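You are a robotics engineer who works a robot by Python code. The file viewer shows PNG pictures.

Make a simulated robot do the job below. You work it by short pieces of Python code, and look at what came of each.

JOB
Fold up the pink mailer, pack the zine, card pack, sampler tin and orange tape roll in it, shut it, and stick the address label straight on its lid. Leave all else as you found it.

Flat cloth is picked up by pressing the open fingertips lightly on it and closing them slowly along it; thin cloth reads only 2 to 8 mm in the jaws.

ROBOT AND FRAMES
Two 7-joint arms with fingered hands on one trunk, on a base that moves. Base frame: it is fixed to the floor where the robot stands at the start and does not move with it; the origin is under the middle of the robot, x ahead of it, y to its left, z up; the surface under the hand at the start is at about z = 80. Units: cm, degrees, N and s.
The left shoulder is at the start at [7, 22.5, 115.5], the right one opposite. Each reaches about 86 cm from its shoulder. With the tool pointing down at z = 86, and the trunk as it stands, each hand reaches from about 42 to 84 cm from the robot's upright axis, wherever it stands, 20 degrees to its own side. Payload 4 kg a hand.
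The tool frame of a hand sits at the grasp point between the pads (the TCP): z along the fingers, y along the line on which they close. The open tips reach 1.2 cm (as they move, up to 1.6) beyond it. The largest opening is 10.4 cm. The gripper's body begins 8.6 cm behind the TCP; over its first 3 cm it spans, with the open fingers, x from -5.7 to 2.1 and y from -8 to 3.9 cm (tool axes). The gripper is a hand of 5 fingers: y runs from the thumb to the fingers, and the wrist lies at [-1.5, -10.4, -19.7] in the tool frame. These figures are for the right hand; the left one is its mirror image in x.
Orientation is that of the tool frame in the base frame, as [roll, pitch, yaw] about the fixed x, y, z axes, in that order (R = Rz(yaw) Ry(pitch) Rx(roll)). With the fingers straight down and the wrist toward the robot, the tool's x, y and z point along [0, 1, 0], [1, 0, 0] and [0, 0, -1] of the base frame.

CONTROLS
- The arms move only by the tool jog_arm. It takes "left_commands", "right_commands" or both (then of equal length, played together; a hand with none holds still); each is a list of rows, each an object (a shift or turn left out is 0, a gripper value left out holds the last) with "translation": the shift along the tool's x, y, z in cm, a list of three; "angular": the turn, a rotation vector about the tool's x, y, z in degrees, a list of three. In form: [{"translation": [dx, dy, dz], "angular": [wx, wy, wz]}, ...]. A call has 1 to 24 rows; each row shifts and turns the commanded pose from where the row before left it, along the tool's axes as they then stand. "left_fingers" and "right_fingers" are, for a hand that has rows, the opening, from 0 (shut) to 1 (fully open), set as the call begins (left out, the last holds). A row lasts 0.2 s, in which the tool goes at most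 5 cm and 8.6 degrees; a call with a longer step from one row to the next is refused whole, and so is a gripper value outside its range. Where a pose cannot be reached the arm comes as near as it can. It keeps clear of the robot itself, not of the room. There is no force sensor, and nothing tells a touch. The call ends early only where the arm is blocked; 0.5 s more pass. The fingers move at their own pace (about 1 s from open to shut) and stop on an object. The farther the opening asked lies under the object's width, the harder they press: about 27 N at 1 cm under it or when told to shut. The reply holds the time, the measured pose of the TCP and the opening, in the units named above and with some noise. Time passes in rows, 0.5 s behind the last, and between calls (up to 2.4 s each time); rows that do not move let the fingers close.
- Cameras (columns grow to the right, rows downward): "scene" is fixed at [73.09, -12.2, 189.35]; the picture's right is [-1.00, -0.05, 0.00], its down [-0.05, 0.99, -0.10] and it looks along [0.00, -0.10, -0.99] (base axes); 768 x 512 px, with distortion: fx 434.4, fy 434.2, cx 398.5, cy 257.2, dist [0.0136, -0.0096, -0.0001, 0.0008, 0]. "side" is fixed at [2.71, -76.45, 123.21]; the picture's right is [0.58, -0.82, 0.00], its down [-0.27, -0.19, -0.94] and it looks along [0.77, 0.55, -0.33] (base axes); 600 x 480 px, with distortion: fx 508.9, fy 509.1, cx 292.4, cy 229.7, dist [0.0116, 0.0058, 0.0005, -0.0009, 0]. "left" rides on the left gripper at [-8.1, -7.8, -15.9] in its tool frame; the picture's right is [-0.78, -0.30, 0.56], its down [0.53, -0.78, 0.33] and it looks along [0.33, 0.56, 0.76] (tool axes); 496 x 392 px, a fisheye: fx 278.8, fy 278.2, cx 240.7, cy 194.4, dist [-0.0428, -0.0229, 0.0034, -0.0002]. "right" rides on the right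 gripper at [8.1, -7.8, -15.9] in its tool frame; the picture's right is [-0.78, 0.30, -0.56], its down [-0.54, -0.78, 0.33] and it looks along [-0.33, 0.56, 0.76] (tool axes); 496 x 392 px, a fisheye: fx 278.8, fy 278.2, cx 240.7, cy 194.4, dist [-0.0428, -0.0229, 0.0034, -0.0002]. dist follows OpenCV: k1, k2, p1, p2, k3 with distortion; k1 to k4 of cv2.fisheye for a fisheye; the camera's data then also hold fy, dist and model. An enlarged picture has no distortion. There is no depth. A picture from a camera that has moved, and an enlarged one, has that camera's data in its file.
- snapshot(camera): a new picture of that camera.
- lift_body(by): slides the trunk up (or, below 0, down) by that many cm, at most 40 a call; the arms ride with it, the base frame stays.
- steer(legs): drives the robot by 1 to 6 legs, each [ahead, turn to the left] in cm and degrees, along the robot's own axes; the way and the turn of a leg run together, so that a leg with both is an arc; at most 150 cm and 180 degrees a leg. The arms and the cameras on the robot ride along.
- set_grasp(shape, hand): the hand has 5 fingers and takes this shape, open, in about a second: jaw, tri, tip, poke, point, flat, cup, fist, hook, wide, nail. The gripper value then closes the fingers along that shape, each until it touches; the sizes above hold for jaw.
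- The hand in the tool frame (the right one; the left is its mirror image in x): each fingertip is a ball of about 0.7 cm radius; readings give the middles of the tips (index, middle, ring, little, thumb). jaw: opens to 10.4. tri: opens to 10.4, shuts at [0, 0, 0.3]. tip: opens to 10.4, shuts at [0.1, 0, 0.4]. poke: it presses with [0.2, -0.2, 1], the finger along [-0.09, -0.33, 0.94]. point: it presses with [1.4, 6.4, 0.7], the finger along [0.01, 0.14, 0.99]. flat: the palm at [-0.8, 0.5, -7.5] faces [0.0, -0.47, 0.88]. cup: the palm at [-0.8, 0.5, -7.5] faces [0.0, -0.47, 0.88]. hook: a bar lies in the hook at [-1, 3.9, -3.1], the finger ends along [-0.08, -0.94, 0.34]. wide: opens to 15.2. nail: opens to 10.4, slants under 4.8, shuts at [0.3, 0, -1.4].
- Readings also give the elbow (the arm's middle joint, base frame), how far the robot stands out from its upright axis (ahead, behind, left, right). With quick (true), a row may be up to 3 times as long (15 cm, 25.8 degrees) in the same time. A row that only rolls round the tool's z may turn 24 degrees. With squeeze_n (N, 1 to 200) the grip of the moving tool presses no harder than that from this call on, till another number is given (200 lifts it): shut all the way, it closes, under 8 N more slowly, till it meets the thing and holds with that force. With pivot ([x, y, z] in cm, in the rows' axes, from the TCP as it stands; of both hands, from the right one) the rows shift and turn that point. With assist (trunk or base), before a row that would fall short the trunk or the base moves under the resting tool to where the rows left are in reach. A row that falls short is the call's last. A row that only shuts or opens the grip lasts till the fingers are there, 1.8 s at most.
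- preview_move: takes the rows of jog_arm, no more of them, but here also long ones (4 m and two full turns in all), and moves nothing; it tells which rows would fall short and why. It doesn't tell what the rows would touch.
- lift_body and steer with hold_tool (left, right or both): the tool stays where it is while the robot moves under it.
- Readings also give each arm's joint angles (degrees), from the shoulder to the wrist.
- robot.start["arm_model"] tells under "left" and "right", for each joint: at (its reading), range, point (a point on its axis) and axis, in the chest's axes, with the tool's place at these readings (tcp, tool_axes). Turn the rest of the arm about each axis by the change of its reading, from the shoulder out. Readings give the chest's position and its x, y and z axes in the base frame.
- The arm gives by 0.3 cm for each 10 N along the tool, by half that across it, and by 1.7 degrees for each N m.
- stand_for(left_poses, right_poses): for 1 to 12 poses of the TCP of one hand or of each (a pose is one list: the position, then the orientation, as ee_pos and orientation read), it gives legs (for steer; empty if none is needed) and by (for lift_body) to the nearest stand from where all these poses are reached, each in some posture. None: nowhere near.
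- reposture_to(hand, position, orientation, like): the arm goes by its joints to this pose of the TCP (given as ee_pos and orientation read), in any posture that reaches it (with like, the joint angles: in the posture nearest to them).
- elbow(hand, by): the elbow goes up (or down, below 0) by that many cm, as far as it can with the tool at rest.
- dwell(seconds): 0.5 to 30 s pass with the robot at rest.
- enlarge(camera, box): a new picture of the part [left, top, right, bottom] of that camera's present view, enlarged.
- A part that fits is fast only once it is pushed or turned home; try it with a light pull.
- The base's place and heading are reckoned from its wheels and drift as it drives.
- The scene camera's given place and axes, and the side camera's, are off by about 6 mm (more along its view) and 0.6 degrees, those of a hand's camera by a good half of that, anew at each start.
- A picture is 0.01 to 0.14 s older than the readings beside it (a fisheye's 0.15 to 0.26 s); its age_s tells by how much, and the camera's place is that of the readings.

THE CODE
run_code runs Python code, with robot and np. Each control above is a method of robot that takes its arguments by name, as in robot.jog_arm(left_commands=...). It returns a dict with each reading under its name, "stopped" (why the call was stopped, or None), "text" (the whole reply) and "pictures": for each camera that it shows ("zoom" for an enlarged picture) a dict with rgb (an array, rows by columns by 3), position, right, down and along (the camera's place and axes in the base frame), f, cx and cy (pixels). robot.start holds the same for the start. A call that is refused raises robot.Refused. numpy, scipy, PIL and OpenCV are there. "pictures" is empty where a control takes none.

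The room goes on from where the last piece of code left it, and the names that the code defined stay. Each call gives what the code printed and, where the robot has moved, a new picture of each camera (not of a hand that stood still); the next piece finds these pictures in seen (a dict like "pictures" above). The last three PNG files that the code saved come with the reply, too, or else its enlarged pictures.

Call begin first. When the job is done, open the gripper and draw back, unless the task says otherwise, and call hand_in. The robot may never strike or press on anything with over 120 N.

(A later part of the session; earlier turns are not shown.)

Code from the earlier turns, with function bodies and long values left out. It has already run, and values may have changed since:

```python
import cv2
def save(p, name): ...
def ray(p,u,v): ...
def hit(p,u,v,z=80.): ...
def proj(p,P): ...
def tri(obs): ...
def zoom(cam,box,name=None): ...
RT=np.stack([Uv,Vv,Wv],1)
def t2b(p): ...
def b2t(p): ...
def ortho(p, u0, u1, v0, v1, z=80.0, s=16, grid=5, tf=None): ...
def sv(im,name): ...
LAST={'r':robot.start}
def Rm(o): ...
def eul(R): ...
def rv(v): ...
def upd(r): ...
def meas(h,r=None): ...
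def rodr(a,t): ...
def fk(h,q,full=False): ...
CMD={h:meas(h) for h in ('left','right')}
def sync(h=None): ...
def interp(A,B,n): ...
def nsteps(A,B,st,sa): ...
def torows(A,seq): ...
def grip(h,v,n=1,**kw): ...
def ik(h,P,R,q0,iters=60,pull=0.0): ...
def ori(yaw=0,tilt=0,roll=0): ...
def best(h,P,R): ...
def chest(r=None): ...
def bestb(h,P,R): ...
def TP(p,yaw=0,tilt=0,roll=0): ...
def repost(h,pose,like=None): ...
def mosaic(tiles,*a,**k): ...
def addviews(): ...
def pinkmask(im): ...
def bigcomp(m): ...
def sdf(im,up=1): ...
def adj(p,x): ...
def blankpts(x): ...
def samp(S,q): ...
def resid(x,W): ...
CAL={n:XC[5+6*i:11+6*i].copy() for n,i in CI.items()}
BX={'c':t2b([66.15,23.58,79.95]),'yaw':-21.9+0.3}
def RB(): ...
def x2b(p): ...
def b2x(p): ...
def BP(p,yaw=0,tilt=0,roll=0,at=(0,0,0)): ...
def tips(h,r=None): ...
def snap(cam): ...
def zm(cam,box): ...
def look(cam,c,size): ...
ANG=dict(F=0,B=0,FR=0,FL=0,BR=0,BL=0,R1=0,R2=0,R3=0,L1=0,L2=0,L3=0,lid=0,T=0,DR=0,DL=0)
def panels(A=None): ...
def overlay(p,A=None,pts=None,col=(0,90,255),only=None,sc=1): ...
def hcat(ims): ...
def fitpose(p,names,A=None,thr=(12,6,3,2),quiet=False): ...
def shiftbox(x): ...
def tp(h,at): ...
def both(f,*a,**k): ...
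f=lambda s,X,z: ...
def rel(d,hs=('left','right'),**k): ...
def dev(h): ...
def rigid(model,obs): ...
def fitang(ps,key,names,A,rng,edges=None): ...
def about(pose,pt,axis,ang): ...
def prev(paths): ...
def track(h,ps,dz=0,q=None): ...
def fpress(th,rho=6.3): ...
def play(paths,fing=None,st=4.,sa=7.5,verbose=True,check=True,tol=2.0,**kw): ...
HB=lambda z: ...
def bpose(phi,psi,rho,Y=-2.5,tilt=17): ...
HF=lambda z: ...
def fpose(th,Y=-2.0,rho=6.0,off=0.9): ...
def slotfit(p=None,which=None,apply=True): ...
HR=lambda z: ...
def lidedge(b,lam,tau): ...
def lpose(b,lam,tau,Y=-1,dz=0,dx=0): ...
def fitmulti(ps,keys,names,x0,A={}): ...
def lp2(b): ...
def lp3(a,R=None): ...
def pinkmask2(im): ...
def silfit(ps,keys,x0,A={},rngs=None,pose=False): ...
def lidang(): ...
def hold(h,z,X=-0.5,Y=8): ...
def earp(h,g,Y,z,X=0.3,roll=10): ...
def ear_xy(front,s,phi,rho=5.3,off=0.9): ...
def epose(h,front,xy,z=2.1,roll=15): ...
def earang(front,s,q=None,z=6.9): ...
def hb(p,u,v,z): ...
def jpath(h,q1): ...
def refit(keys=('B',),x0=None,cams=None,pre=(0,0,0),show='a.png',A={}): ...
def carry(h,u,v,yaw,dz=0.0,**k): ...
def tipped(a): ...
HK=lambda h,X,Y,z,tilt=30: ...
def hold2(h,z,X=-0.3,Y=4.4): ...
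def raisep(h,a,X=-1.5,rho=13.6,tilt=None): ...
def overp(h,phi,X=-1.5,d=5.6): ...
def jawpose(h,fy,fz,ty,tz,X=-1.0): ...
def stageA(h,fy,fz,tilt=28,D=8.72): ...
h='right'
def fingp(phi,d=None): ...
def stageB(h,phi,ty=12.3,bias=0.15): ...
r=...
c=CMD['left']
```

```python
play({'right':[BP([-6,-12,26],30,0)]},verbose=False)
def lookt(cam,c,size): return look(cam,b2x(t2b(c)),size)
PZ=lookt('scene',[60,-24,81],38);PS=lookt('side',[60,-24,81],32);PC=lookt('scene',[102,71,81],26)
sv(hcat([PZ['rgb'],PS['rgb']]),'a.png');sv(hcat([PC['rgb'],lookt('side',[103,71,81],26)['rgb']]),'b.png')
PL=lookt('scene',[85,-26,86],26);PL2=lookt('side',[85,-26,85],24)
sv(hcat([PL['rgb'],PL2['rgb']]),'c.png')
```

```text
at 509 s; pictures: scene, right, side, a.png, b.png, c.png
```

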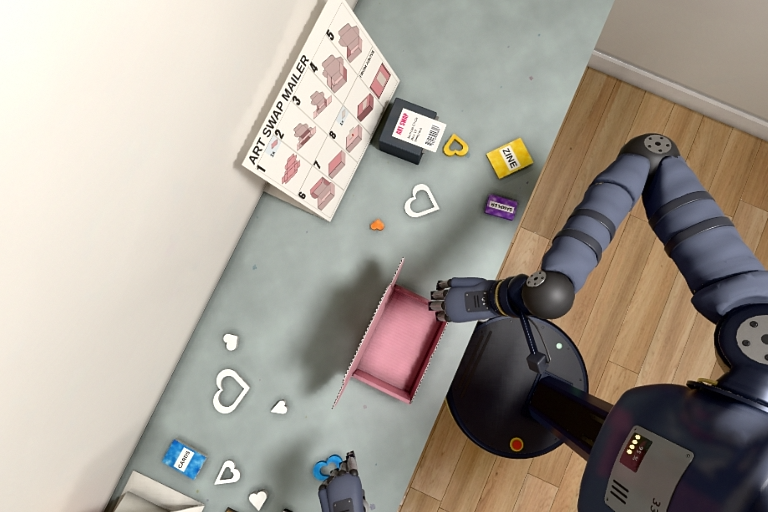

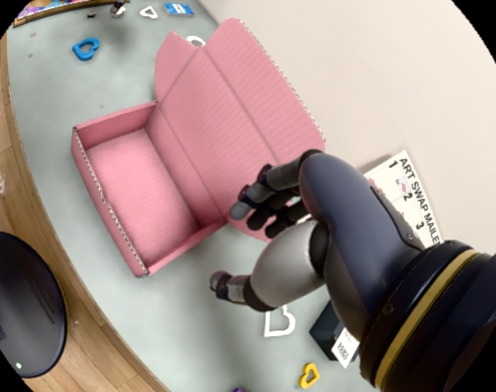

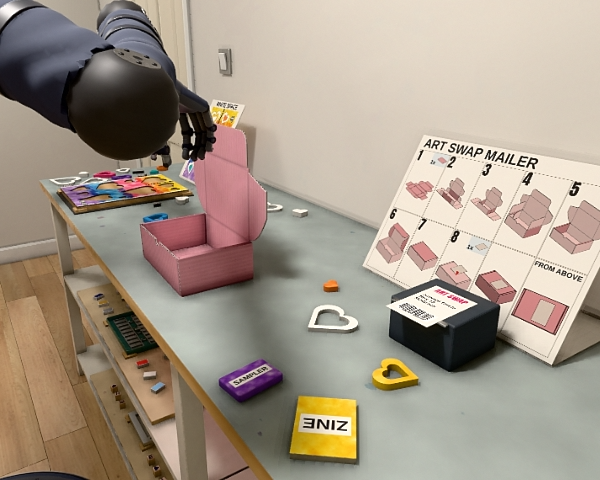

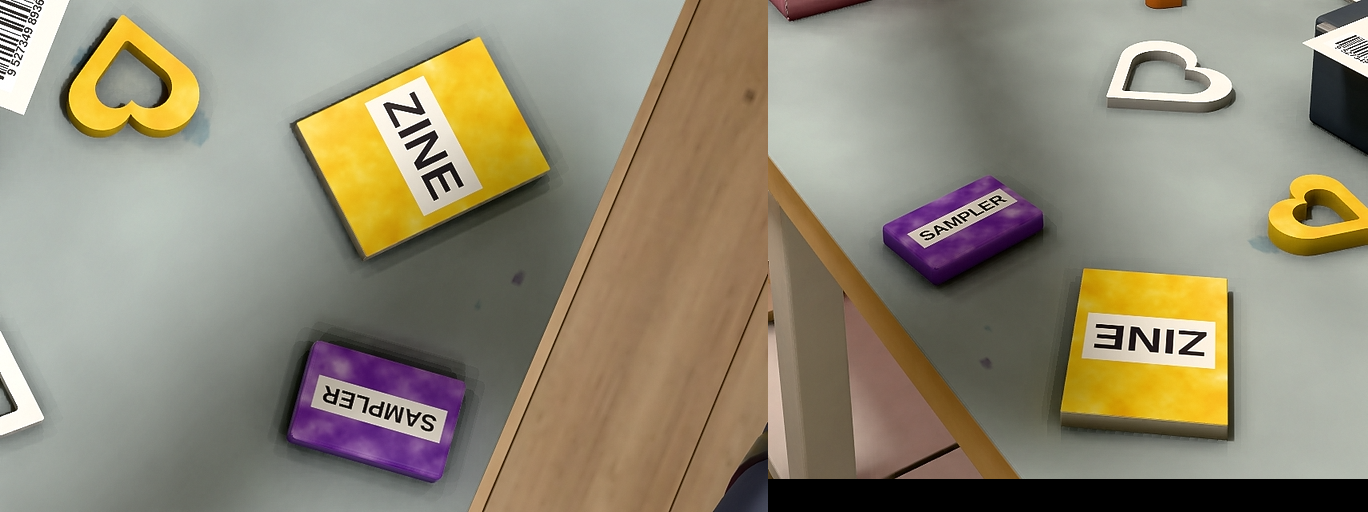

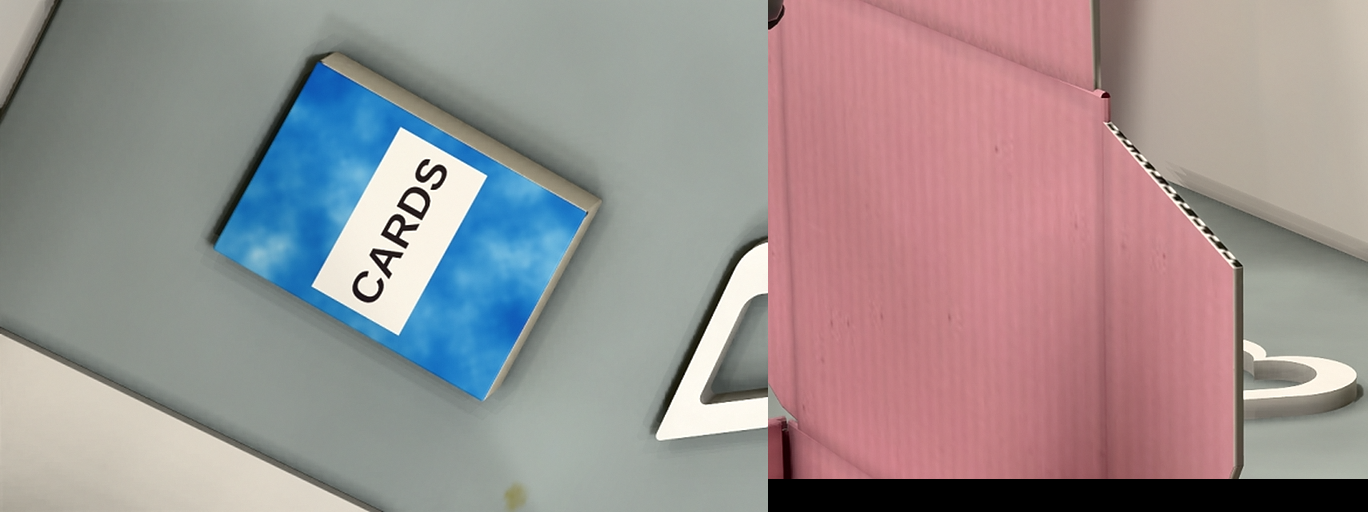

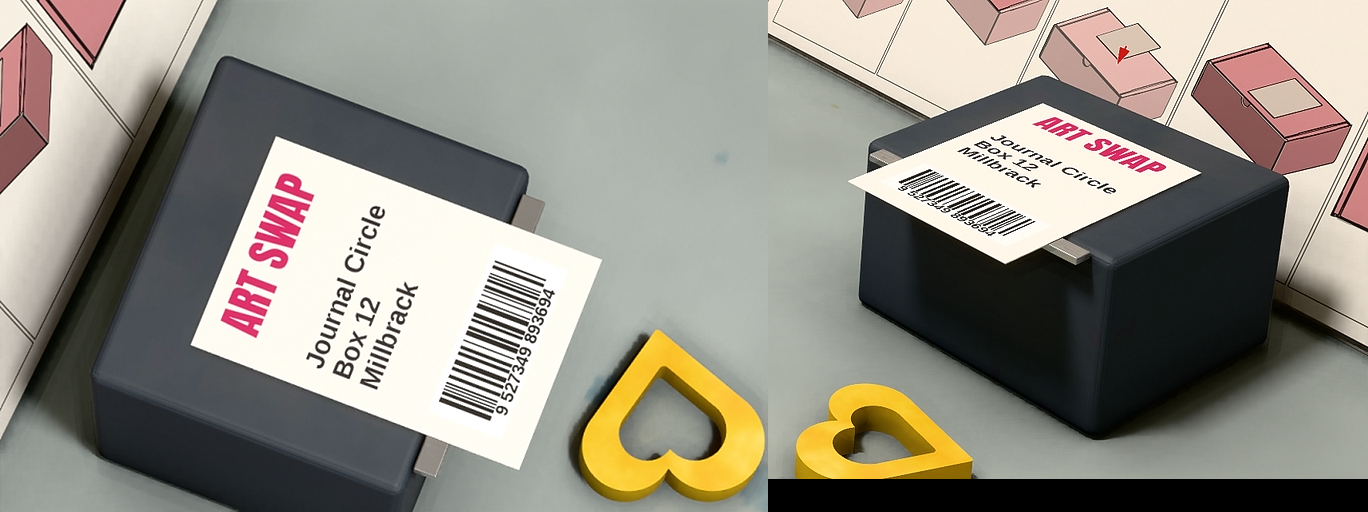

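```python
def T2(pa,a,pb,b):
    X,e=tri([(pa,*a),(pb,b[0]-768,b[1])]);return b2t(X),e
zc=[]
for a,b in (((297,122),(1227,278)),((478,37),(1228,425)),((549,169),(1062,413)),((367,256),(1083,269))):
    X,e=T2(PZ,a,PS,b);zc.append(X);print('zine',X,e)
zc=np.array(zc);print(zc.mean(0),np.linalg.norm(np.roll(zc,1,0)-zc,axis=1),np.degrees(np.arctan2(*(zc[0]+zc[3]-zc[1]-zc[2])[[1,0]])))
print('zine bottom',b2t(hit(PS,1062-768,428,79.95)),b2t(hit(PS,1227-768,439,79.95)))
for a,b in (((321,375),(1018,201)),((311,406),(1002,189)),((440,443),(907,235)),((448,412),(923,248))):
    print('samp label',T2(PZ,a,PS,b))
sc=np.array([b2t(hit(PZ,*q,81.3)) for q in ((315,339),(466,376),(441,477),(288,438))]);print(sc,sc.mean(0),np.linalg.norm(np.roll(sc,1,0)-sc,axis=1),np.degrees(np.arctan2(*(sc[0]+sc[3]-sc[1]-sc[2])[[1,0]])))
for zt in (81.0,81.2,81.4):
    cc=np.array([b2t(hit(PC,*q,zt)) for q in ((321,61),(588,211),(484,400),(214,248))]);print(zt,cc[1],b2t(hit(PC,602,201,79.95)),cc.mean(0),np.linalg.norm(np.roll(cc,1,0)-cc,axis=1),np.degrees(np.arctan2(*(cc[0]+cc[3]-cc[1]-cc[2])[[1,0]])))
lc=[]
for a,b in (((276,136),(1201,173)),((601,259),(1005,264)),((519,470),(848,181)),((191,345),(1042,103))):
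    X,e=T2(PL,a,PL2,b);lc.append(X);print('label',X,e)
lc=np.array(lc);print(lc.mean(0),np.linalg.norm(np.roll(lc,1,0)-lc,axis=1),np.degrees(np.arctan2(*(lc[0]+lc[3]-lc[1]-lc[2])[[1,0]])))
print('bar',T2(PL,(544,201),PL2,(1077,260)),T2(PL,(435,472),PL2,(868,156)))
```

```text
zine [ 66.58 -28.46  80.69] [0.08, 0.08]
zine [ 60.36 -36.02  80.55] [0.1, 0.1]
zine [ 54.72 -31.43  80.5 ] [0.08, 0.08]
zine [ 60.93 -23.83  80.63] [0.04, 0.04]
[ 60.65 -29.94  80.59] [7.31 9.78 7.26 9.81] 50.66973490548934
zine bottom [ 54.63 -31.72  79.95] [ 60.32 -36.18  79.95]
samp label (array([ 60.74, -17.52,  81.13]), [0.1, 0.1])
samp label (array([ 60.6 , -15.98,  81.08]), [0.12, 0.12])
samp label (array([ 54.35, -16.86,  81.07]), [0.06, 0.06])
samp label (array([ 54.56, -18.35,  81.1 ]), [0.04, 0.04])
[[ 61.61 -18.88  81.3 ]
 [ 54.47 -20.21  81.3 ]
 [ 53.66 -15.29  81.3 ]
 [ 60.89 -14.01  81.3 ]] [ 57.66 -17.1   81.3 ] [4.92 7.27 4.98 7.34] 10.292539731394113
81.0 [97.46 67.51 81.  ] [97.48 67.6  79.95] [102.    70.12  81.  ] [5.76 8.74 5.74 8.79] -3.301679051127075
81.2 [97.41 67.41 81.2 ] [97.48 67.6  79.95] [101.94  70.02  81.2 ] [5.75 8.72 5.73 8.78] -3.3016790511270857
81.4 [97.37 67.31 81.4 ] [97.48 67.6  79.95] [101.89  69.92  81.4 ] [5.74 8.7  5.72 8.76] -3.30167905112711
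label [ 89.81 -27.83  87.32] [0.09, 0.09]
label [ 78.59 -28.44  87.28] [0.07, 0.07]
label [ 78.14 -20.93  87.32] [0.07, 0.07]
label [ 89.38 -20.31  87.35] [0.08, 0.08]
[ 83.98 -24.38  87.32] [ 7.53 11.24  7.52 11.26] 3.138737284610089
bar (array([ 81.06, -29.5 ,  87.16]), [0.07, 0.07]) (array([ 80.47, -19.71,  87.22]), [0.04, 0.04])
at 509 s; pictures: none, as the robot has not moved
```

```python
h='right'
play({h:[TP([60,-18,100],0),TP([60.65,-29.94,90],-39.3)]})
r=upd(robot.set_grasp(shape='tri',hand=h));r=grip(h,0.9);print(r['right_fingertips'],r['right_width'])
sync(h)
def over(h,c,yaw,z,roll=0,tilt=0,at=None):
    s=1 if h=='left' else -1
    R=RT@ori(yaw,tilt,roll);a=np.array(at if at is not None else (0,0,0.35));return (t2b([c[0],c[1],79.95+z])-R@a,R)
def ttips(h): return b2t(x2b(tips(h)))-[0,0,79.95]
play({h:[over(h,(60.65,-29.94),-39.3,3)]},st=2)
p=snap(h);im=overlay(p,only=[],pts=b2x(t2b(zc)),sc=2);sv(im,'a.png');print(ttips(h))
```

```text
right dev [-0.08 -0.    0.32] rot [-0.1 -0.3 -0. ] w 3.99 q [26, 85, -64, 103, 27, -45, 92]
[[0.78, 5.42, 0.38], [-0.86, 5.49, 0.4], [-2.5, -0.63, -5.48], [-3.63, -0.79, -6.18], [0.02, -5.49, 0.26]] 9.39
right dev [ 0.05  0.07 -0.13] rot [ 0.1  0.1 -0. ] w 9.4 q [27, 76, -70, 93, 19, -41, 97]
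[[ 65.39 -32.7    2.83]
 [ 64.32 -33.93   2.81]
 [ 58.64 -31.42   8.7 ]
 [ 57.74 -32.25   9.46]
 [ 56.49 -26.42   2.84]]
at 516 s; pictures: scene, right, side, a.png
```

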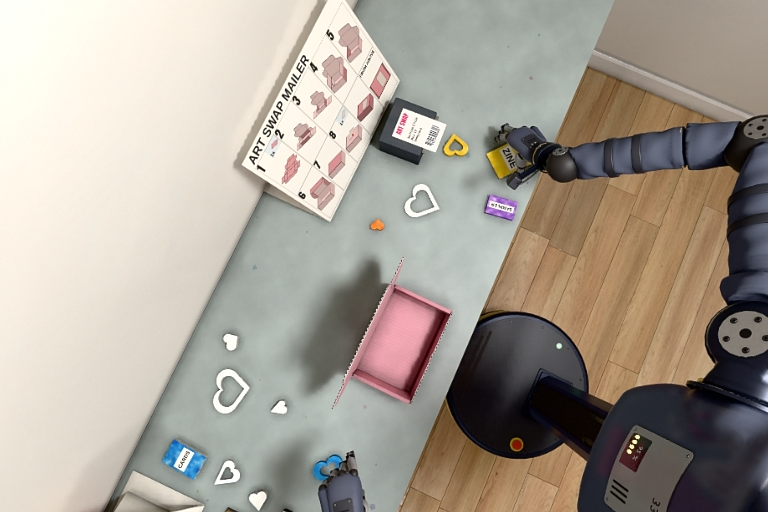

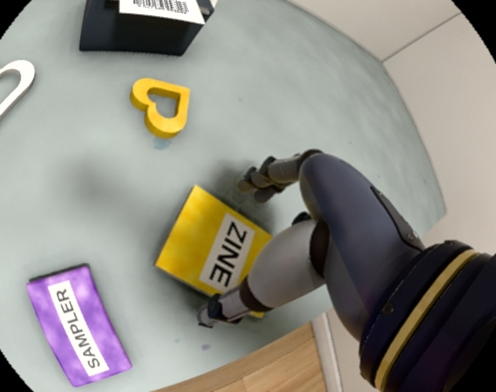

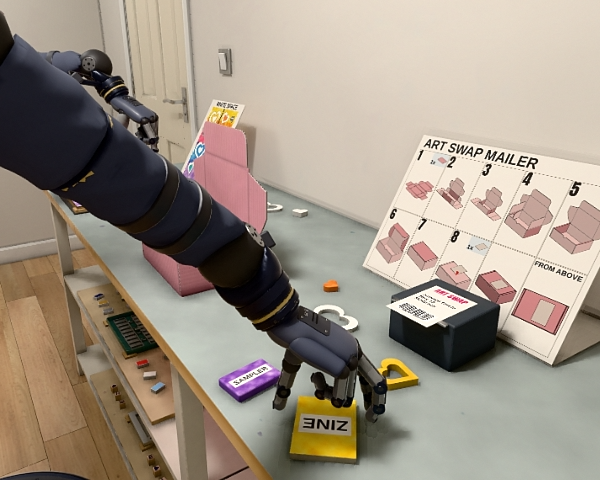

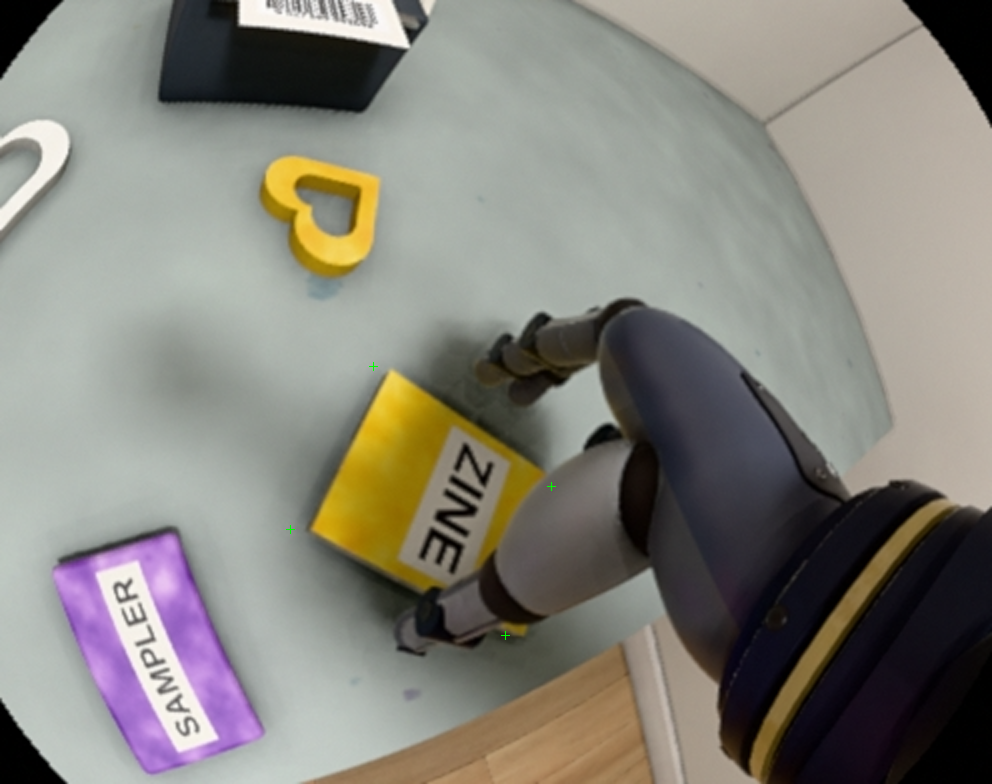

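```python
for q,k in (((391,370),0),((310,529),3),((526,634),2)):
    u,v=(q[0]+.5)/2-.5,(q[1]+.5)/2-.5
    print([b2t(hit(p,u,v,z)).round(2).tolist() for z in (80.6,81.0)],zc[k])
print(tri([(p,195.2,184.7),(PZ,297,122),(PS,1227-768,278)]))
q=lookt('side',[60,-30,83],18);sv(overlay(q,only=[],pts=tips(h)[[0,1,4]]),'a.png')
```

```text
[[66.4, -29.29, 80.6], [66.26, -29.06, 81.0]] [ 66.58 -28.46  80.69]
[[60.79, -24.57, 80.6], [60.77, -24.44, 81.0]] [ 60.93 -23.83  80.63]
[[54.43, -32.4, 80.6], [54.54, -32.1, 81.0]] [ 54.72 -31.43  80.5 ]
(array([ 50.9 , -51.41,  80.92]), [0.37, 0.38, 0.04])
at 516 s; pictures: a.png
```

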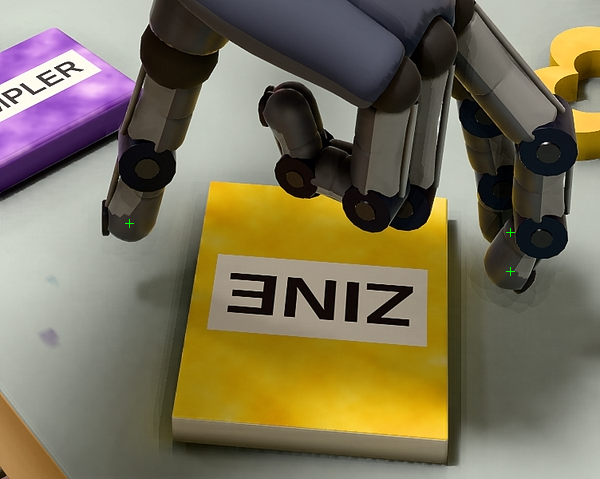

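```python
ZC=(60.55,-30.45)
for z in (1.4,1.05,0.85):
    play({h:[over(h,ZC,-39.3,z)]},st=1,verbose=False);print(z,ttips(h)[[0,1,4],2],dev(h))
r=grip(h,0.55,n=4,squeeze_n=10);print(r['right_width'],ttips(h)[[0,1,4]],dev(h))
rel([0,0,3],hs=(h,),st=0.8);print(LAST['r']['right_width'])
sv(hcat([lookt('side',[60,-30,83],18)['rgb'],snap(h)['rgb']]),'a.png')
```

```text
1.4 [1.24 1.22 1.25] [-0.11  0.24 -0.12]
1.05 [0.91 0.89 0.92] [-0.06  0.   -0.1 ]
0.85 [0.73 0.71 0.68] [-0.08  0.13 -0.11]
6.92 [[ 64.34 -32.31   0.81]
 [ 63.2  -33.72   0.73]
 [ 57.13 -27.67   0.81]] [-0.03  0.1  -0.08]
right dev [-0.04  0.16 -0.24] rot [-0.   0.1 -0.1] w 6.89 q [26, 78, -69, 94, 20, -41, 96]
6.89
at 521 s; pictures: scene, right, side, a.png
```

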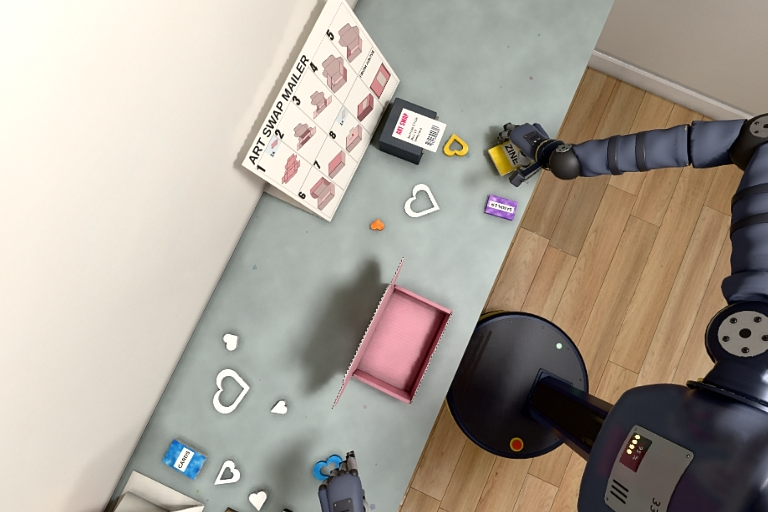

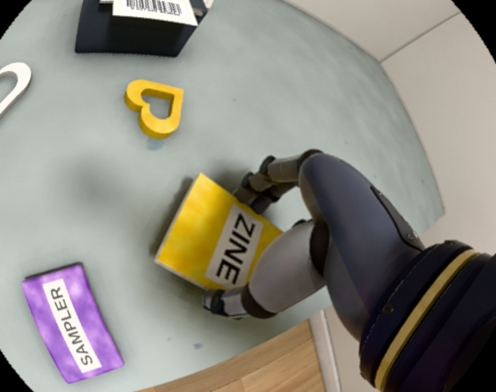

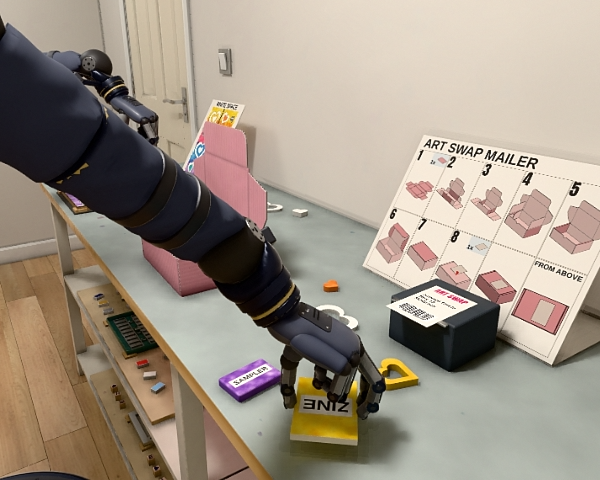

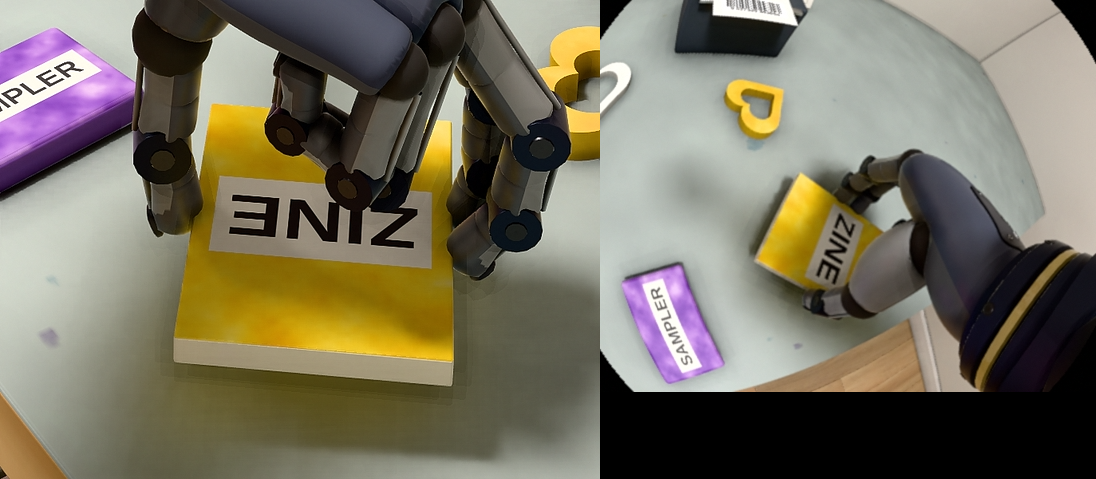

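```python
AT=(0,0,0.35)
play({h:[over(h,ZC,-39.3,13),BP([-3,-22,13],-5,at=AT),BP([0.2,-4.0,12],0,at=AT)]},st=3,verbose=False)
play({h:[BP([0.2,-4.0,4],0,at=AT)]},st=2)
sv(hcat([look('scene',[0,-2,2],36)['rgb'],snap(h)['rgb']]),'b.png')
play({h:[BP([0.2,-4.0,1.15],0,at=AT)]},st=1);print(tips(h)[[0,1,4]])
grip(h,0.8,n=2);print(LAST['r']['right_width'])
play({h:[BP([0.2,-4.0,13],0,at=AT),BP([-4,-14,22],10,at=AT)]},st=3,verbose=False)
sv(hcat([look('scene',[0,-2,2],36)['rgb'],snap(h)['rgb']]),'a.png')
```

```text
right dev [-0.08  0.17 -0.14] rot [ 0.1 -0.  -0.1] w 6.88 q [38, 23, -79, 98, 6, -75, 77]
right dev [-0.02  0.06 -0.02] rot [-0.  -0.2 -0. ] w 6.88 q [37, 22, -80, 93, 4, -71, 79]
[[ 4.27 -3.01  1.08]
 [ 4.23 -4.77  1.14]
 [-4.14 -4.01  1.16]]
8.39
at 532 s; pictures: scene, right, side, b.png, a.png
```

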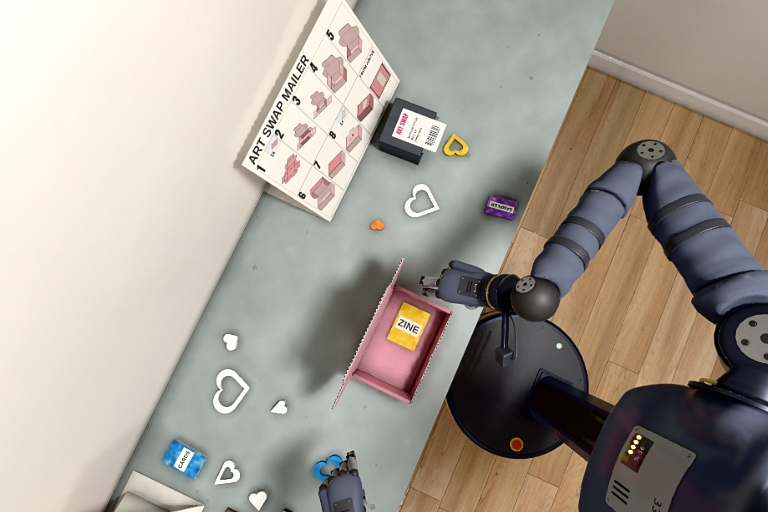

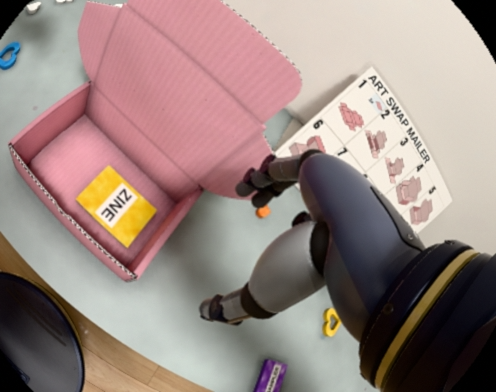

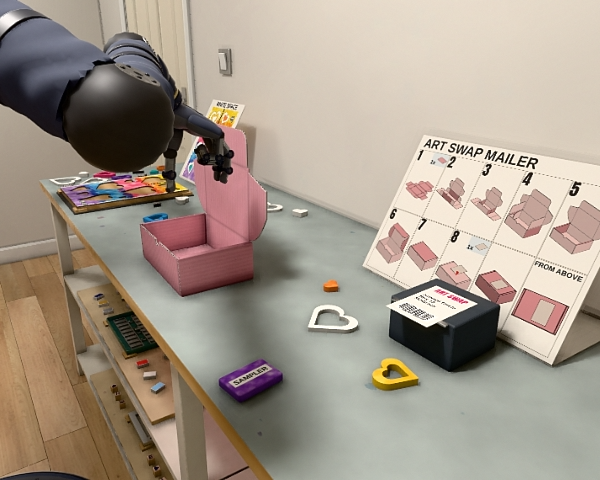

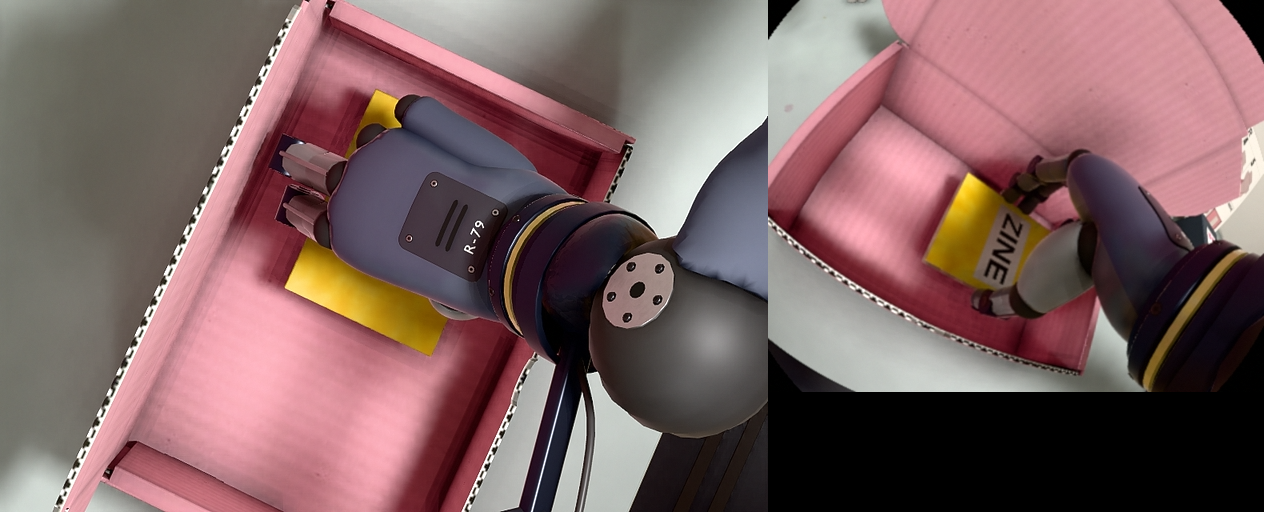

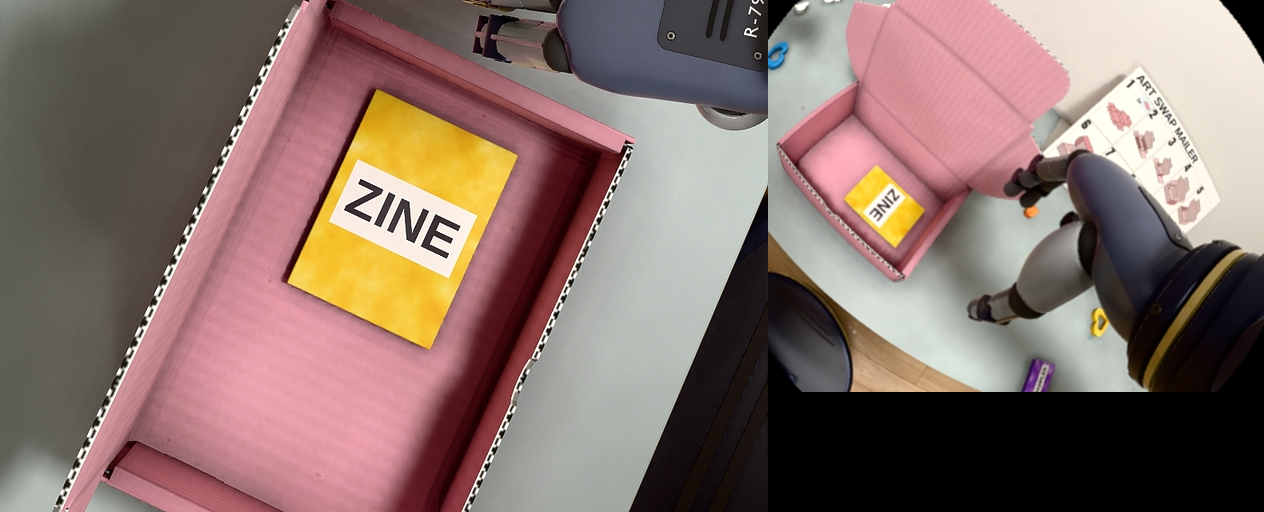

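```python
import inspect
print(LAST['r']['text'])
p=snap('scene'); sv(p['rgb'],'a.png')
p=snap('side'); sv(p['rgb'],'b.png')
```

```text
time: 532.1
left_ee_pos: [78.82, 21.91, 99.93]
left_orientation: [-179.8, 0.1, 17.7]
left_width: 5.76
left_shape: tip
left_fingertips: [[-0.04, 3.65, 0.42], [0.86, -0.44, -4.69], [2.49, -0.69, -5.46], [3.56, -0.81, -6.23], [0.01, -3.64, 0.27]]
left_joint angles: [20.5, 65.8, -30.9, 115.5, 75.7, -56.6, -16.0]
left_elbow: [59.68, 57.45, 119.32]
right_ee_pos: [61.38, -14.39, 102.08]
right_orientation: [179.9, 0.0, 77.7]
right_width: 8.3
right_shape: tri
right_fingertips: [[0.89, 4.85, 0.41], [-0.82, 4.87, 0.41], [-2.47, -0.76, -5.48], [-3.64, -0.87, -6.21], [0.02, -5.02, 0.28]]
right_joint angles: [48.5, 48.8, -66.8, 132.6, 30.5, -83.5, 63.8]
right_elbow: [30.87, -36.91, 117.65]
right joints allow a turn about the tool's z of: [90.0, -240.0]
trunk travel left (down, up): [-81.5, 12.5]
robot x, y, heading: [26.01, 15.18, -23.6]
stands out: [51.8, 27.0, 60.1, 53.5]
chest position: [26.26, 15.22, 132.02]
chest axes: [[0.9179, -0.3967, 0.0003], [0.3967, 0.9179, 0.0003], [-0.0004, -0.0001, 1.0]]
at 532 s; pictures: a.png, b.png
```

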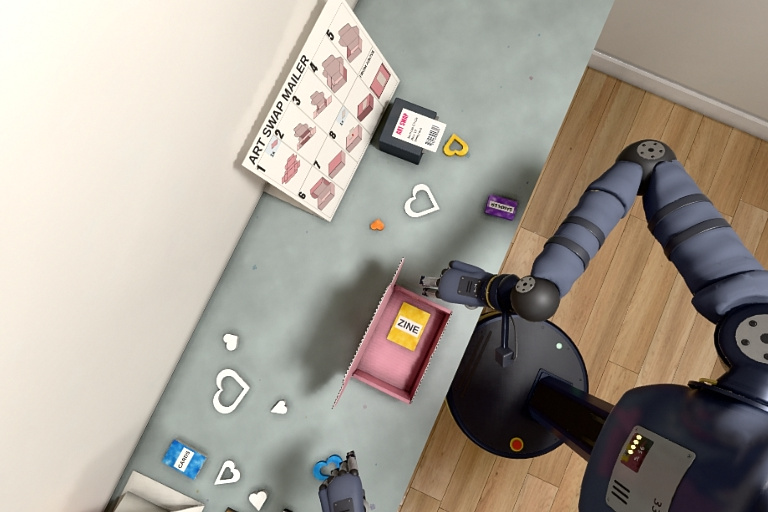

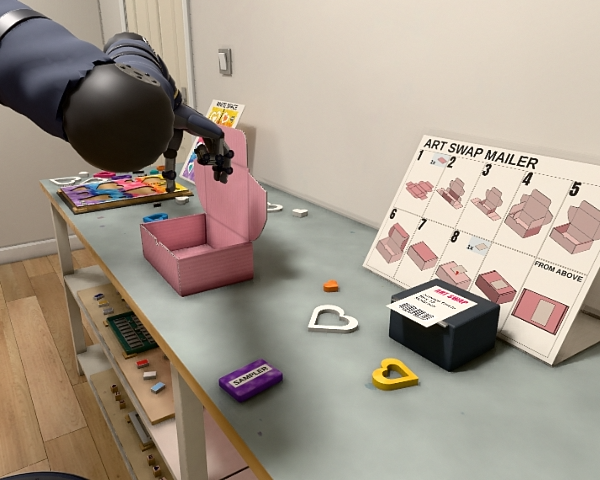

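```python
print(CAL, ANG, BX)
p=zm('side',[360,130,600,365]); sv(p['rgb'],'a.png')
p=zm('side',[480,250,600,350]); sv(p['rgb'],'b.png')
p=zm('scene',[240,0,460,230]); sv(p['rgb'],'c.png')
```

```text
{'left': array([-0.01,  0.25,  0.68, -0.21, -0.08, -0.08]), 'right': array([ 0.21, -0.25, -0.38,  0.03, -0.17, -0.27]), 'scene': array([ 0.62,  0.08,  0.6 , -0.04,  0.34, -0.08]), 'side': array([-0.54,  0.36,  0.32, -0.15,  0.03,  0.22])} {'F': 90.8, 'B': 87.5, 'FR': 90, 'FL': 90, 'BR': 90, 'BL': 90, 'R1': 89, 'R2': 91, 'R3': 90, 'L1': 89, 'L2': 91, 'L3': 90, 'lid': 2.2, 'T': 0, 'DR': 0, 'DL': 0} {'c': array([70.59, -2.86, 79.95]), 'yaw': np.float64(-22.49882737765797)}
at 532 s; pictures: a.png, b.png, c.png
```

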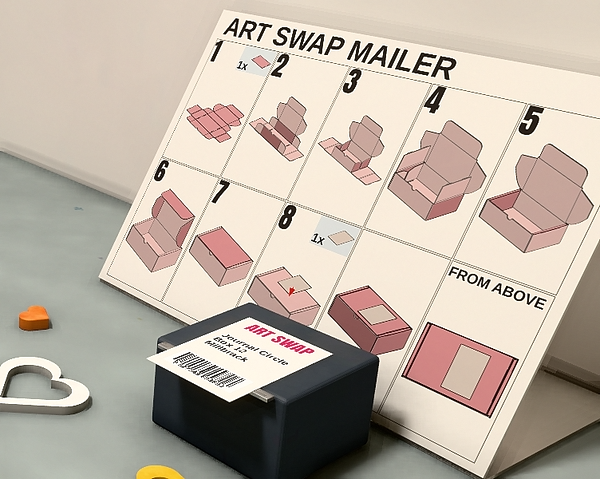

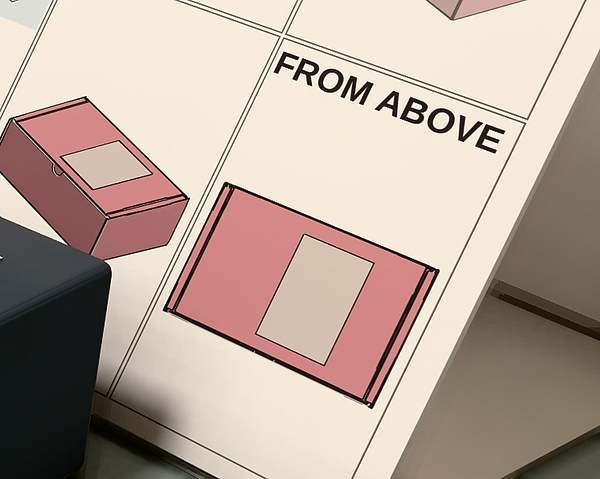

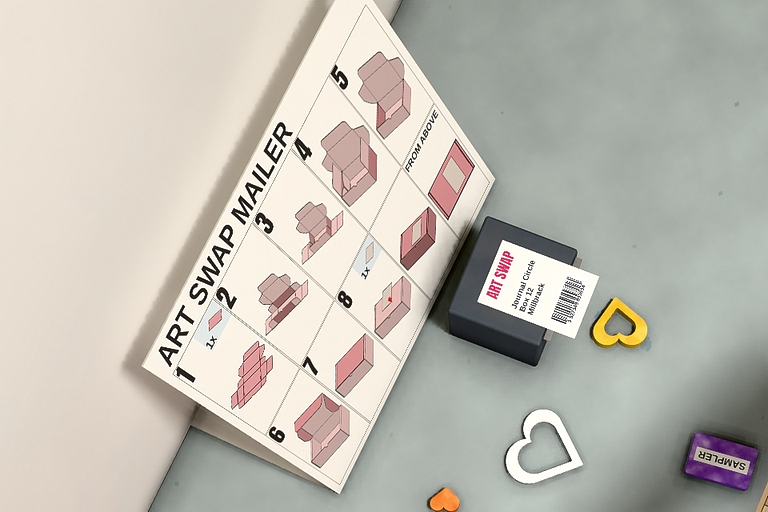

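```python
p=zm('side',[500,275,590,347]); im=p['rgb']; sv(im,'a.png'); print(im.shape)
p2=zm('scene',[345,55,415,105]); sv(p2['rgb'],'b.png')
```

```text
(479, 600, 3)
at 532 s; pictures: a.png, b.png
```

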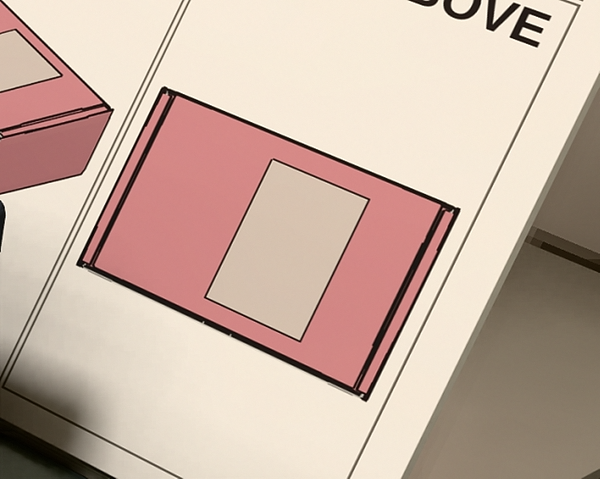

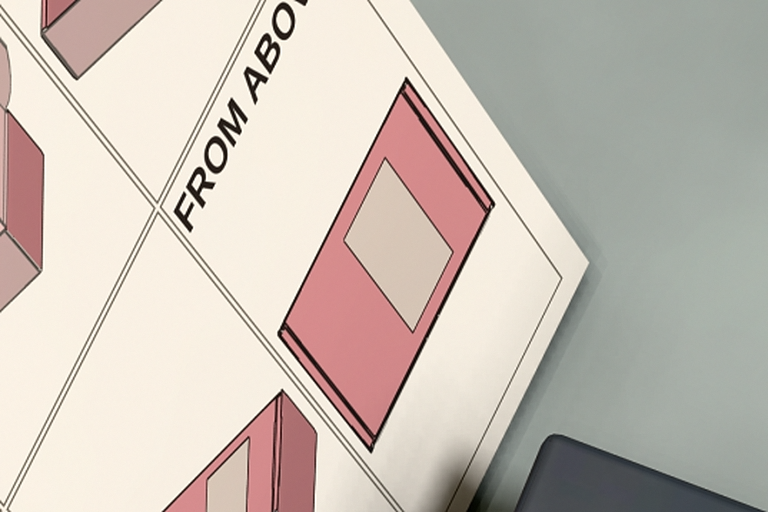

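```python
def hom(c,l):
    dst=np.float32([[7.45,11.6],[7.45,-11.6],[-7.45,-11.6],[-7.45,11.6]])
    H=cv2.getPerspectiveTransform(np.float32(c),dst);o=cv2.perspectiveTransform(np.float32([l]),H)[0];print(o.round(2),o.mean(0).round(2))
hom([(163,88),(460,209),(366,400),(78,264)],[(273,159),(369,199),(301,341),(205,297)])
hom([(278,333),(407,78),(494,205),(371,452)],[(344,241),(385,158),(453,252),(413,333)])
```

```text
[[ 5.67  1.7 ]
 [ 5.66 -5.74]
 [-5.61 -5.83]
 [-5.65  1.75]] [ 0.02 -2.03]
[[ 5.61  1.88]
 [ 5.7  -5.65]
 [-5.65 -5.76]
 [-5.69  1.81]] [-0.01 -1.93]
at 532 s; pictures: none, as the robot has not moved
```

```python
LBL_T=(0.0,-2.0)
def chest_at(u,v,hd,z):
    C=RT@rv([0,0,hd]);c=t2b([u,v,z])+C@[0.2,0.1,0];return c,C
def test(h,pose,u,v,hd,z):
    c,C=chest_at(u,v,hd,z);o=best(h,C.T@(pose[0]-c),C.T@pose[1]);return o
print({k:[j['range'] for j in v['joints']] if 'joints' in v else v for k,v in robot.start['arm_model'].items()} if False else robot.start['arm_model']['right'])
for hd in (30,45,60):
  for z in (112,120):
    for roll in (0,10,-10):
        o=test('right',over('right',(102,70.2),86.7,0.8,roll=roll),22,72,hd,z)
        print(hd,z,roll,None if o is None else (np.round(o[0]),np.round(o[1:],1) if False else o[1:]))
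```

```text
{'at': [19.1, 117.45, -14.75, 118.83, 100.48, -48.7, 25.72], 'range': [[-66.0, 170.0], [-23.0, 147.0], [-147.0, 147.0], [2.0, 144.0], [-164.0, 164.0], [-115.0, 115.0], [-172.0, 172.0]], 'point': [[6.98, -15.48, 0.01], [6.98, -22.48, 0.01], [5.49, -31.26, 4.33], [3.98, -51.99, 14.6], [13.97, -50.44, 14.27], [33.74, -43.58, 11.75], [37.05, -43.59, 7.35]], 'axis': [[0.0, -1.0, 0.0002], [-0.9449, -0.0001, -0.3274], [-0.1509, -0.8873, 0.4358], [-0.0403, 0.446, 0.8941], [0.938, 0.3251, -0.1199], [0.3457, -0.9011, 0.2616], [0.6019, -0.0009, -0.7986]], 'slides': [False, False, False, False, False, False, False], 'tcp': [44.19, -42.1, -7.98], 'tool_axes': [[0.0009, 1.0, -0.0004], [1.0, -0.0009, 0.0001], [0.0001, -0.0004, -1.0]]}
30 112 0 None
30 112 10 None
30 112 -10 (array([ 60.,  40., -38.,  42.,  83., -71., -74.]), (np.float64(6.483956226972781e-07), np.float64(40.18247383557142), array([[  6.98, -15.48,   0.01],
       [  6.98, -22.48,   0.01],
       [ 13.57, -28.85,  -3.73],
       [ 30.41, -42.76, -11.49],
       [ 39.99, -45.91, -12.25],
       [ 60.77, -49.29, -11.21],
       [ 63.22, -46.94, -15.55]])))
30 120 0 None
30 120 10 None
30 120 -10 (array([ 58.,  33., -35.,  28.,  83., -65., -86.]), (np.float64(4.7059407730892456e-05), np.float64(25.510392278004776), array([[  6.98, -15.48,   0.01],
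       [  6.98, -22.48,   0.01],
       [ 14.01, -27.92,  -4.34],
       [ 31.82, -39.65, -13.43],
       [ 40.69, -43.65, -16.21],
       [ 60.77, -49.29, -19.21],
       [ 63.22, -46.94, -23.55]])))
45 112 0 (array([ 49.,  59., -29.,  43.,  94., -78., -73.]), (np.float64(4.861250449497938e-06), np.float64(37.045506454669365), array([[  6.98, -15.48,   0.01],
       [  6.98, -22.48,   0.01],
       [ 10.82, -30.97,  -3.34],
       [ 21.55, -50.26, -10.42],
       [ 29.57, -56.34, -11.36],
       [ 48.3 , -66.02, -11.17],
       [ 50.77, -63.81, -15.57]])))
45 112 10 None
45 112 -10 (array([ 36.,  65., -25.,  59.,  96., -66., -69.]), (np.float64(0.00020359515837365958), np.float64(49.45585865983543), array([[  6.98, -15.48,   0.01],
       [  6.98, -22.48,   0.01],
       [  9.43, -31.46,  -3.35],
       [ 17.05, -52.06, -10.77],
       [ 25.92, -56.87, -11.47],
       [ 45.96, -63.4 , -11.21],
       [ 48.94, -61.76, -15.55]])))
45 120 0 (array([ 48.,  52., -29.,  28.,  93., -73., -84.]), (np.float64(0.00016560965465734368), np.float64(26.42026887173535), array([[  6.98, -15.48,   0.01],
       [  6.98, -22.48,   0.01],
       [ 11.57, -30.24,  -4.07],
       [ 24.  , -47.76, -12.8 ],
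       [ 31.04, -54.46, -15.6 ],
       [ 48.3 , -66.02, -19.17],
       [ 50.77, -63.81, -23.57]])))
45 120 10 None
45 120 -10 (array([ 34.,  59., -29.,  50.,  99., -59., -79.]), (np.float64(0.0008361552121815329), np.float64(47.96894642858991), array([[  6.98, -15.48,   0.01],
       [  6.98, -22.48,   0.01],
       [  9.81, -31.01,  -4.14],
       [ 18.33, -50.41, -13.56],
       [ 26.63, -55.67, -15.94],
       [ 45.96, -63.4 , -19.21],
       [ 48.94, -61.76, -23.55]])))
60 112 0 (array([ -4.,  71.,  20.,  51., 101., -78., -74.]), (np.float64(0.00015702678249057502), np.float64(37.24036802820589), array([[  6.98, -15.48,   0.01],
       [  6.98, -22.48,   0.01],
       [  6.75, -31.83,  -3.22],
       [  8.13, -53.89, -10.24],
       [ 14.15, -61.97, -11.11],
       [ 29.59, -76.32, -11.17],
       [ 32.54, -74.83, -15.57]])))
60 112 10 (array([ 36.,  75., -34.,  29., 120., -84., -81.]), (np.float64(0.0026723669946221817), np.float64(26.955571852197824), array([[  6.98, -15.48,   0.01],
       [  6.98, -22.48,   0.01],
       [  8.45, -32.06,  -2.01],
       [ 13.86, -54.12,  -6.63],
       [ 18.31, -63.02,  -8.47],
       [ 31.14, -79.42, -11.74],
       [ 33.75, -77.24, -16.07]])))
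60 112 -10 (array([-16.,  64.,  37.,  65.,  90., -73., -72.]), (np.float64(0.00020327334708534895), np.float64(42.245366675687166), array([[  6.98, -15.48,   0.01],
       [  6.98, -22.48,   0.01],
       [  5.79, -31.37,  -4.18],
       [  4.83, -52.63, -13.37],
       [ 11.58, -60.17, -13.39],
       [ 28.01, -73.19, -11.21],
       [ 31.31, -72.38, -15.55]])))
60 120 0 (array([  7.,  72., -11.,  40., 119., -67., -86.]), (np.float64(0.008153330186006892), np.float64(38.22920285471099), array([[  6.98, -15.48,   0.01],
       [  6.98, -22.48,   0.01],
       [  7.36, -31.88,  -3.07],
       [ 10.21, -53.7 , -10.37],
       [ 15.4 , -61.83, -13.41],
       [ 29.58, -76.33, -19.17],
       [ 32.53, -74.83, -23.57]])))
60 120 10 None
60 120 -10 (array([-11.,  61.,  26.,  57.,  93., -65., -80.]), (np.float64(0.00046712244639319876), np.float64(50.24180332547341), array([[  6.98, -15.48,   0.01],
       [  6.98, -22.48,   0.01],
       [  6.09, -31.12,  -4.73],
       [  5.9 , -51.71, -15.39],
       [ 12.16, -59.42, -17.32],
       [ 28.01, -73.19, -19.21],
       [ 31.31, -72.38, -23.55]])))
at 532 s; pictures: none, as the robot has not moved
```

```python
r=upd(robot.lift_body(by=11)); sync()
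print(ttips('right').round(1), b2t(r['right_elbow']), b2t(r['left_elbow']))
x,y,hd=r['robot x, y, heading']; S0=(x,y,hd); uv=b2t([x,y,0])[:2]; print(uv,hd+21.9)
d=np.array([22,72])-uv; ang=np.degrees(np.arctan2(d[1],d[0])); LEG=(float(ang-(hd+21.9)),float(np.linalg.norm(d))); print(ang,LEG)
r=upd(robot.steer(legs=[[0,LEG[0]]])); sync(); print(r['robot x, y, heading'])
```

```text
[[67.  11.4 32.9]
 [67.3  9.7 32.9]
 [62.   7.1 38.7]
 [62.1  6.  39.5]
 [57.4  8.9 33. ]] [ 42.46 -22.53 127.88] [ 33.54  75.87 130.13]
[18.47 23.79] -1.7000000000000028
85.81381026999344 (87.51381026999344, 48.34300769327959)
[26.64, 15.4, 66.7]
at 538 s; pictures: scene, right, left, side
```

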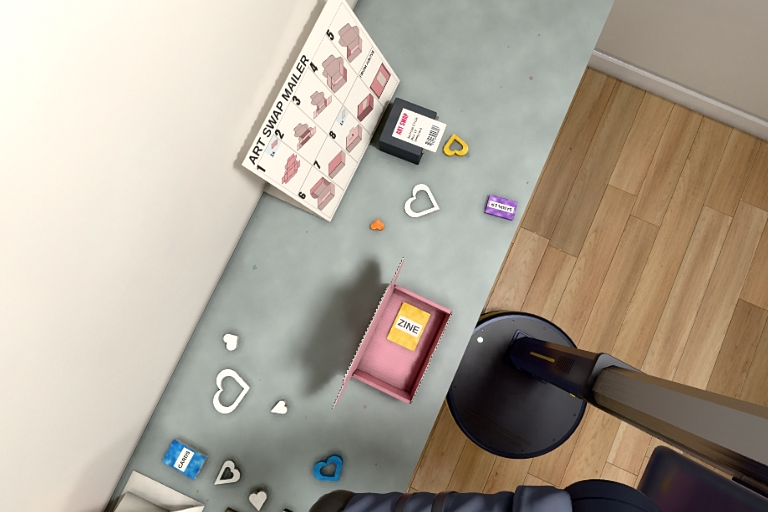

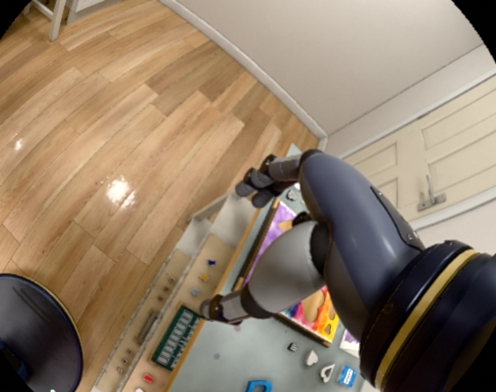

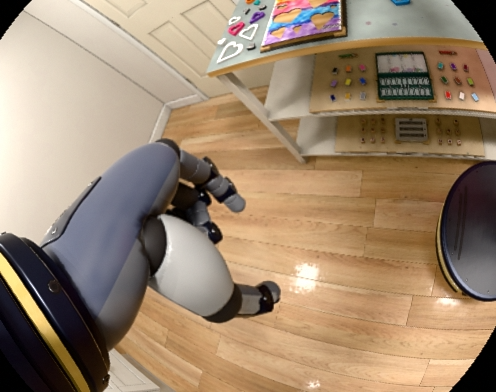

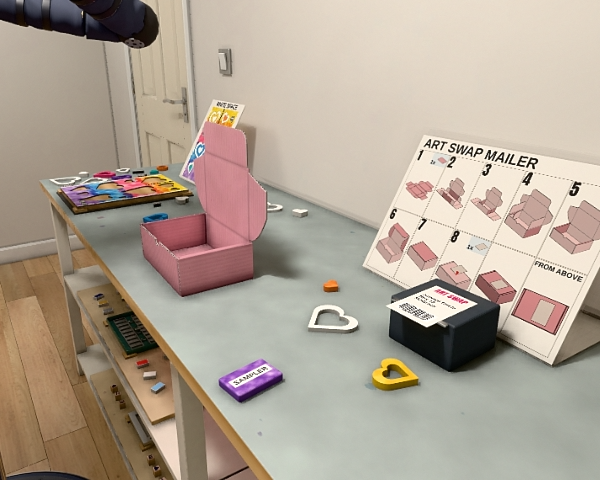

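```python
def where():
    x,y,hd=LAST['r']['robot x, y, heading']; uv=b2t([x,y,0])[:2]; return uv.round(2),round(hd+21.9,1)
print(where())
r=upd(robot.steer(legs=[[48.3,-5.0]])); sync(); print(where())
r=upd(robot.steer(legs=[[0,50-where()[1]]])); sync(); print(where())
print(ttips('right').round(1), b2t(r['right_elbow']), b2t(r['left_elbow']))
```

```text
(array([18.97, 24.23]), 88.6)
STOPPED: stopped in leg 1: the robot was blocked (the scanner: something stands in the base's way); the commanded pose is now the measured one
(array([21.49, 65.05]), 84.0)
(array([21.22, 64.78]), 49.5)
[[61.7 94.2 32.9]
 [63.2 93.3 32.8]
 [61.8 87.6 38.7]
 [62.8 86.9 39.5]
 [57.6 85.1 33. ]] [ 72.63  54.19 128.18] [ -9.63 108.69 129.99]
at 547 s; pictures: scene, right, left, side
```

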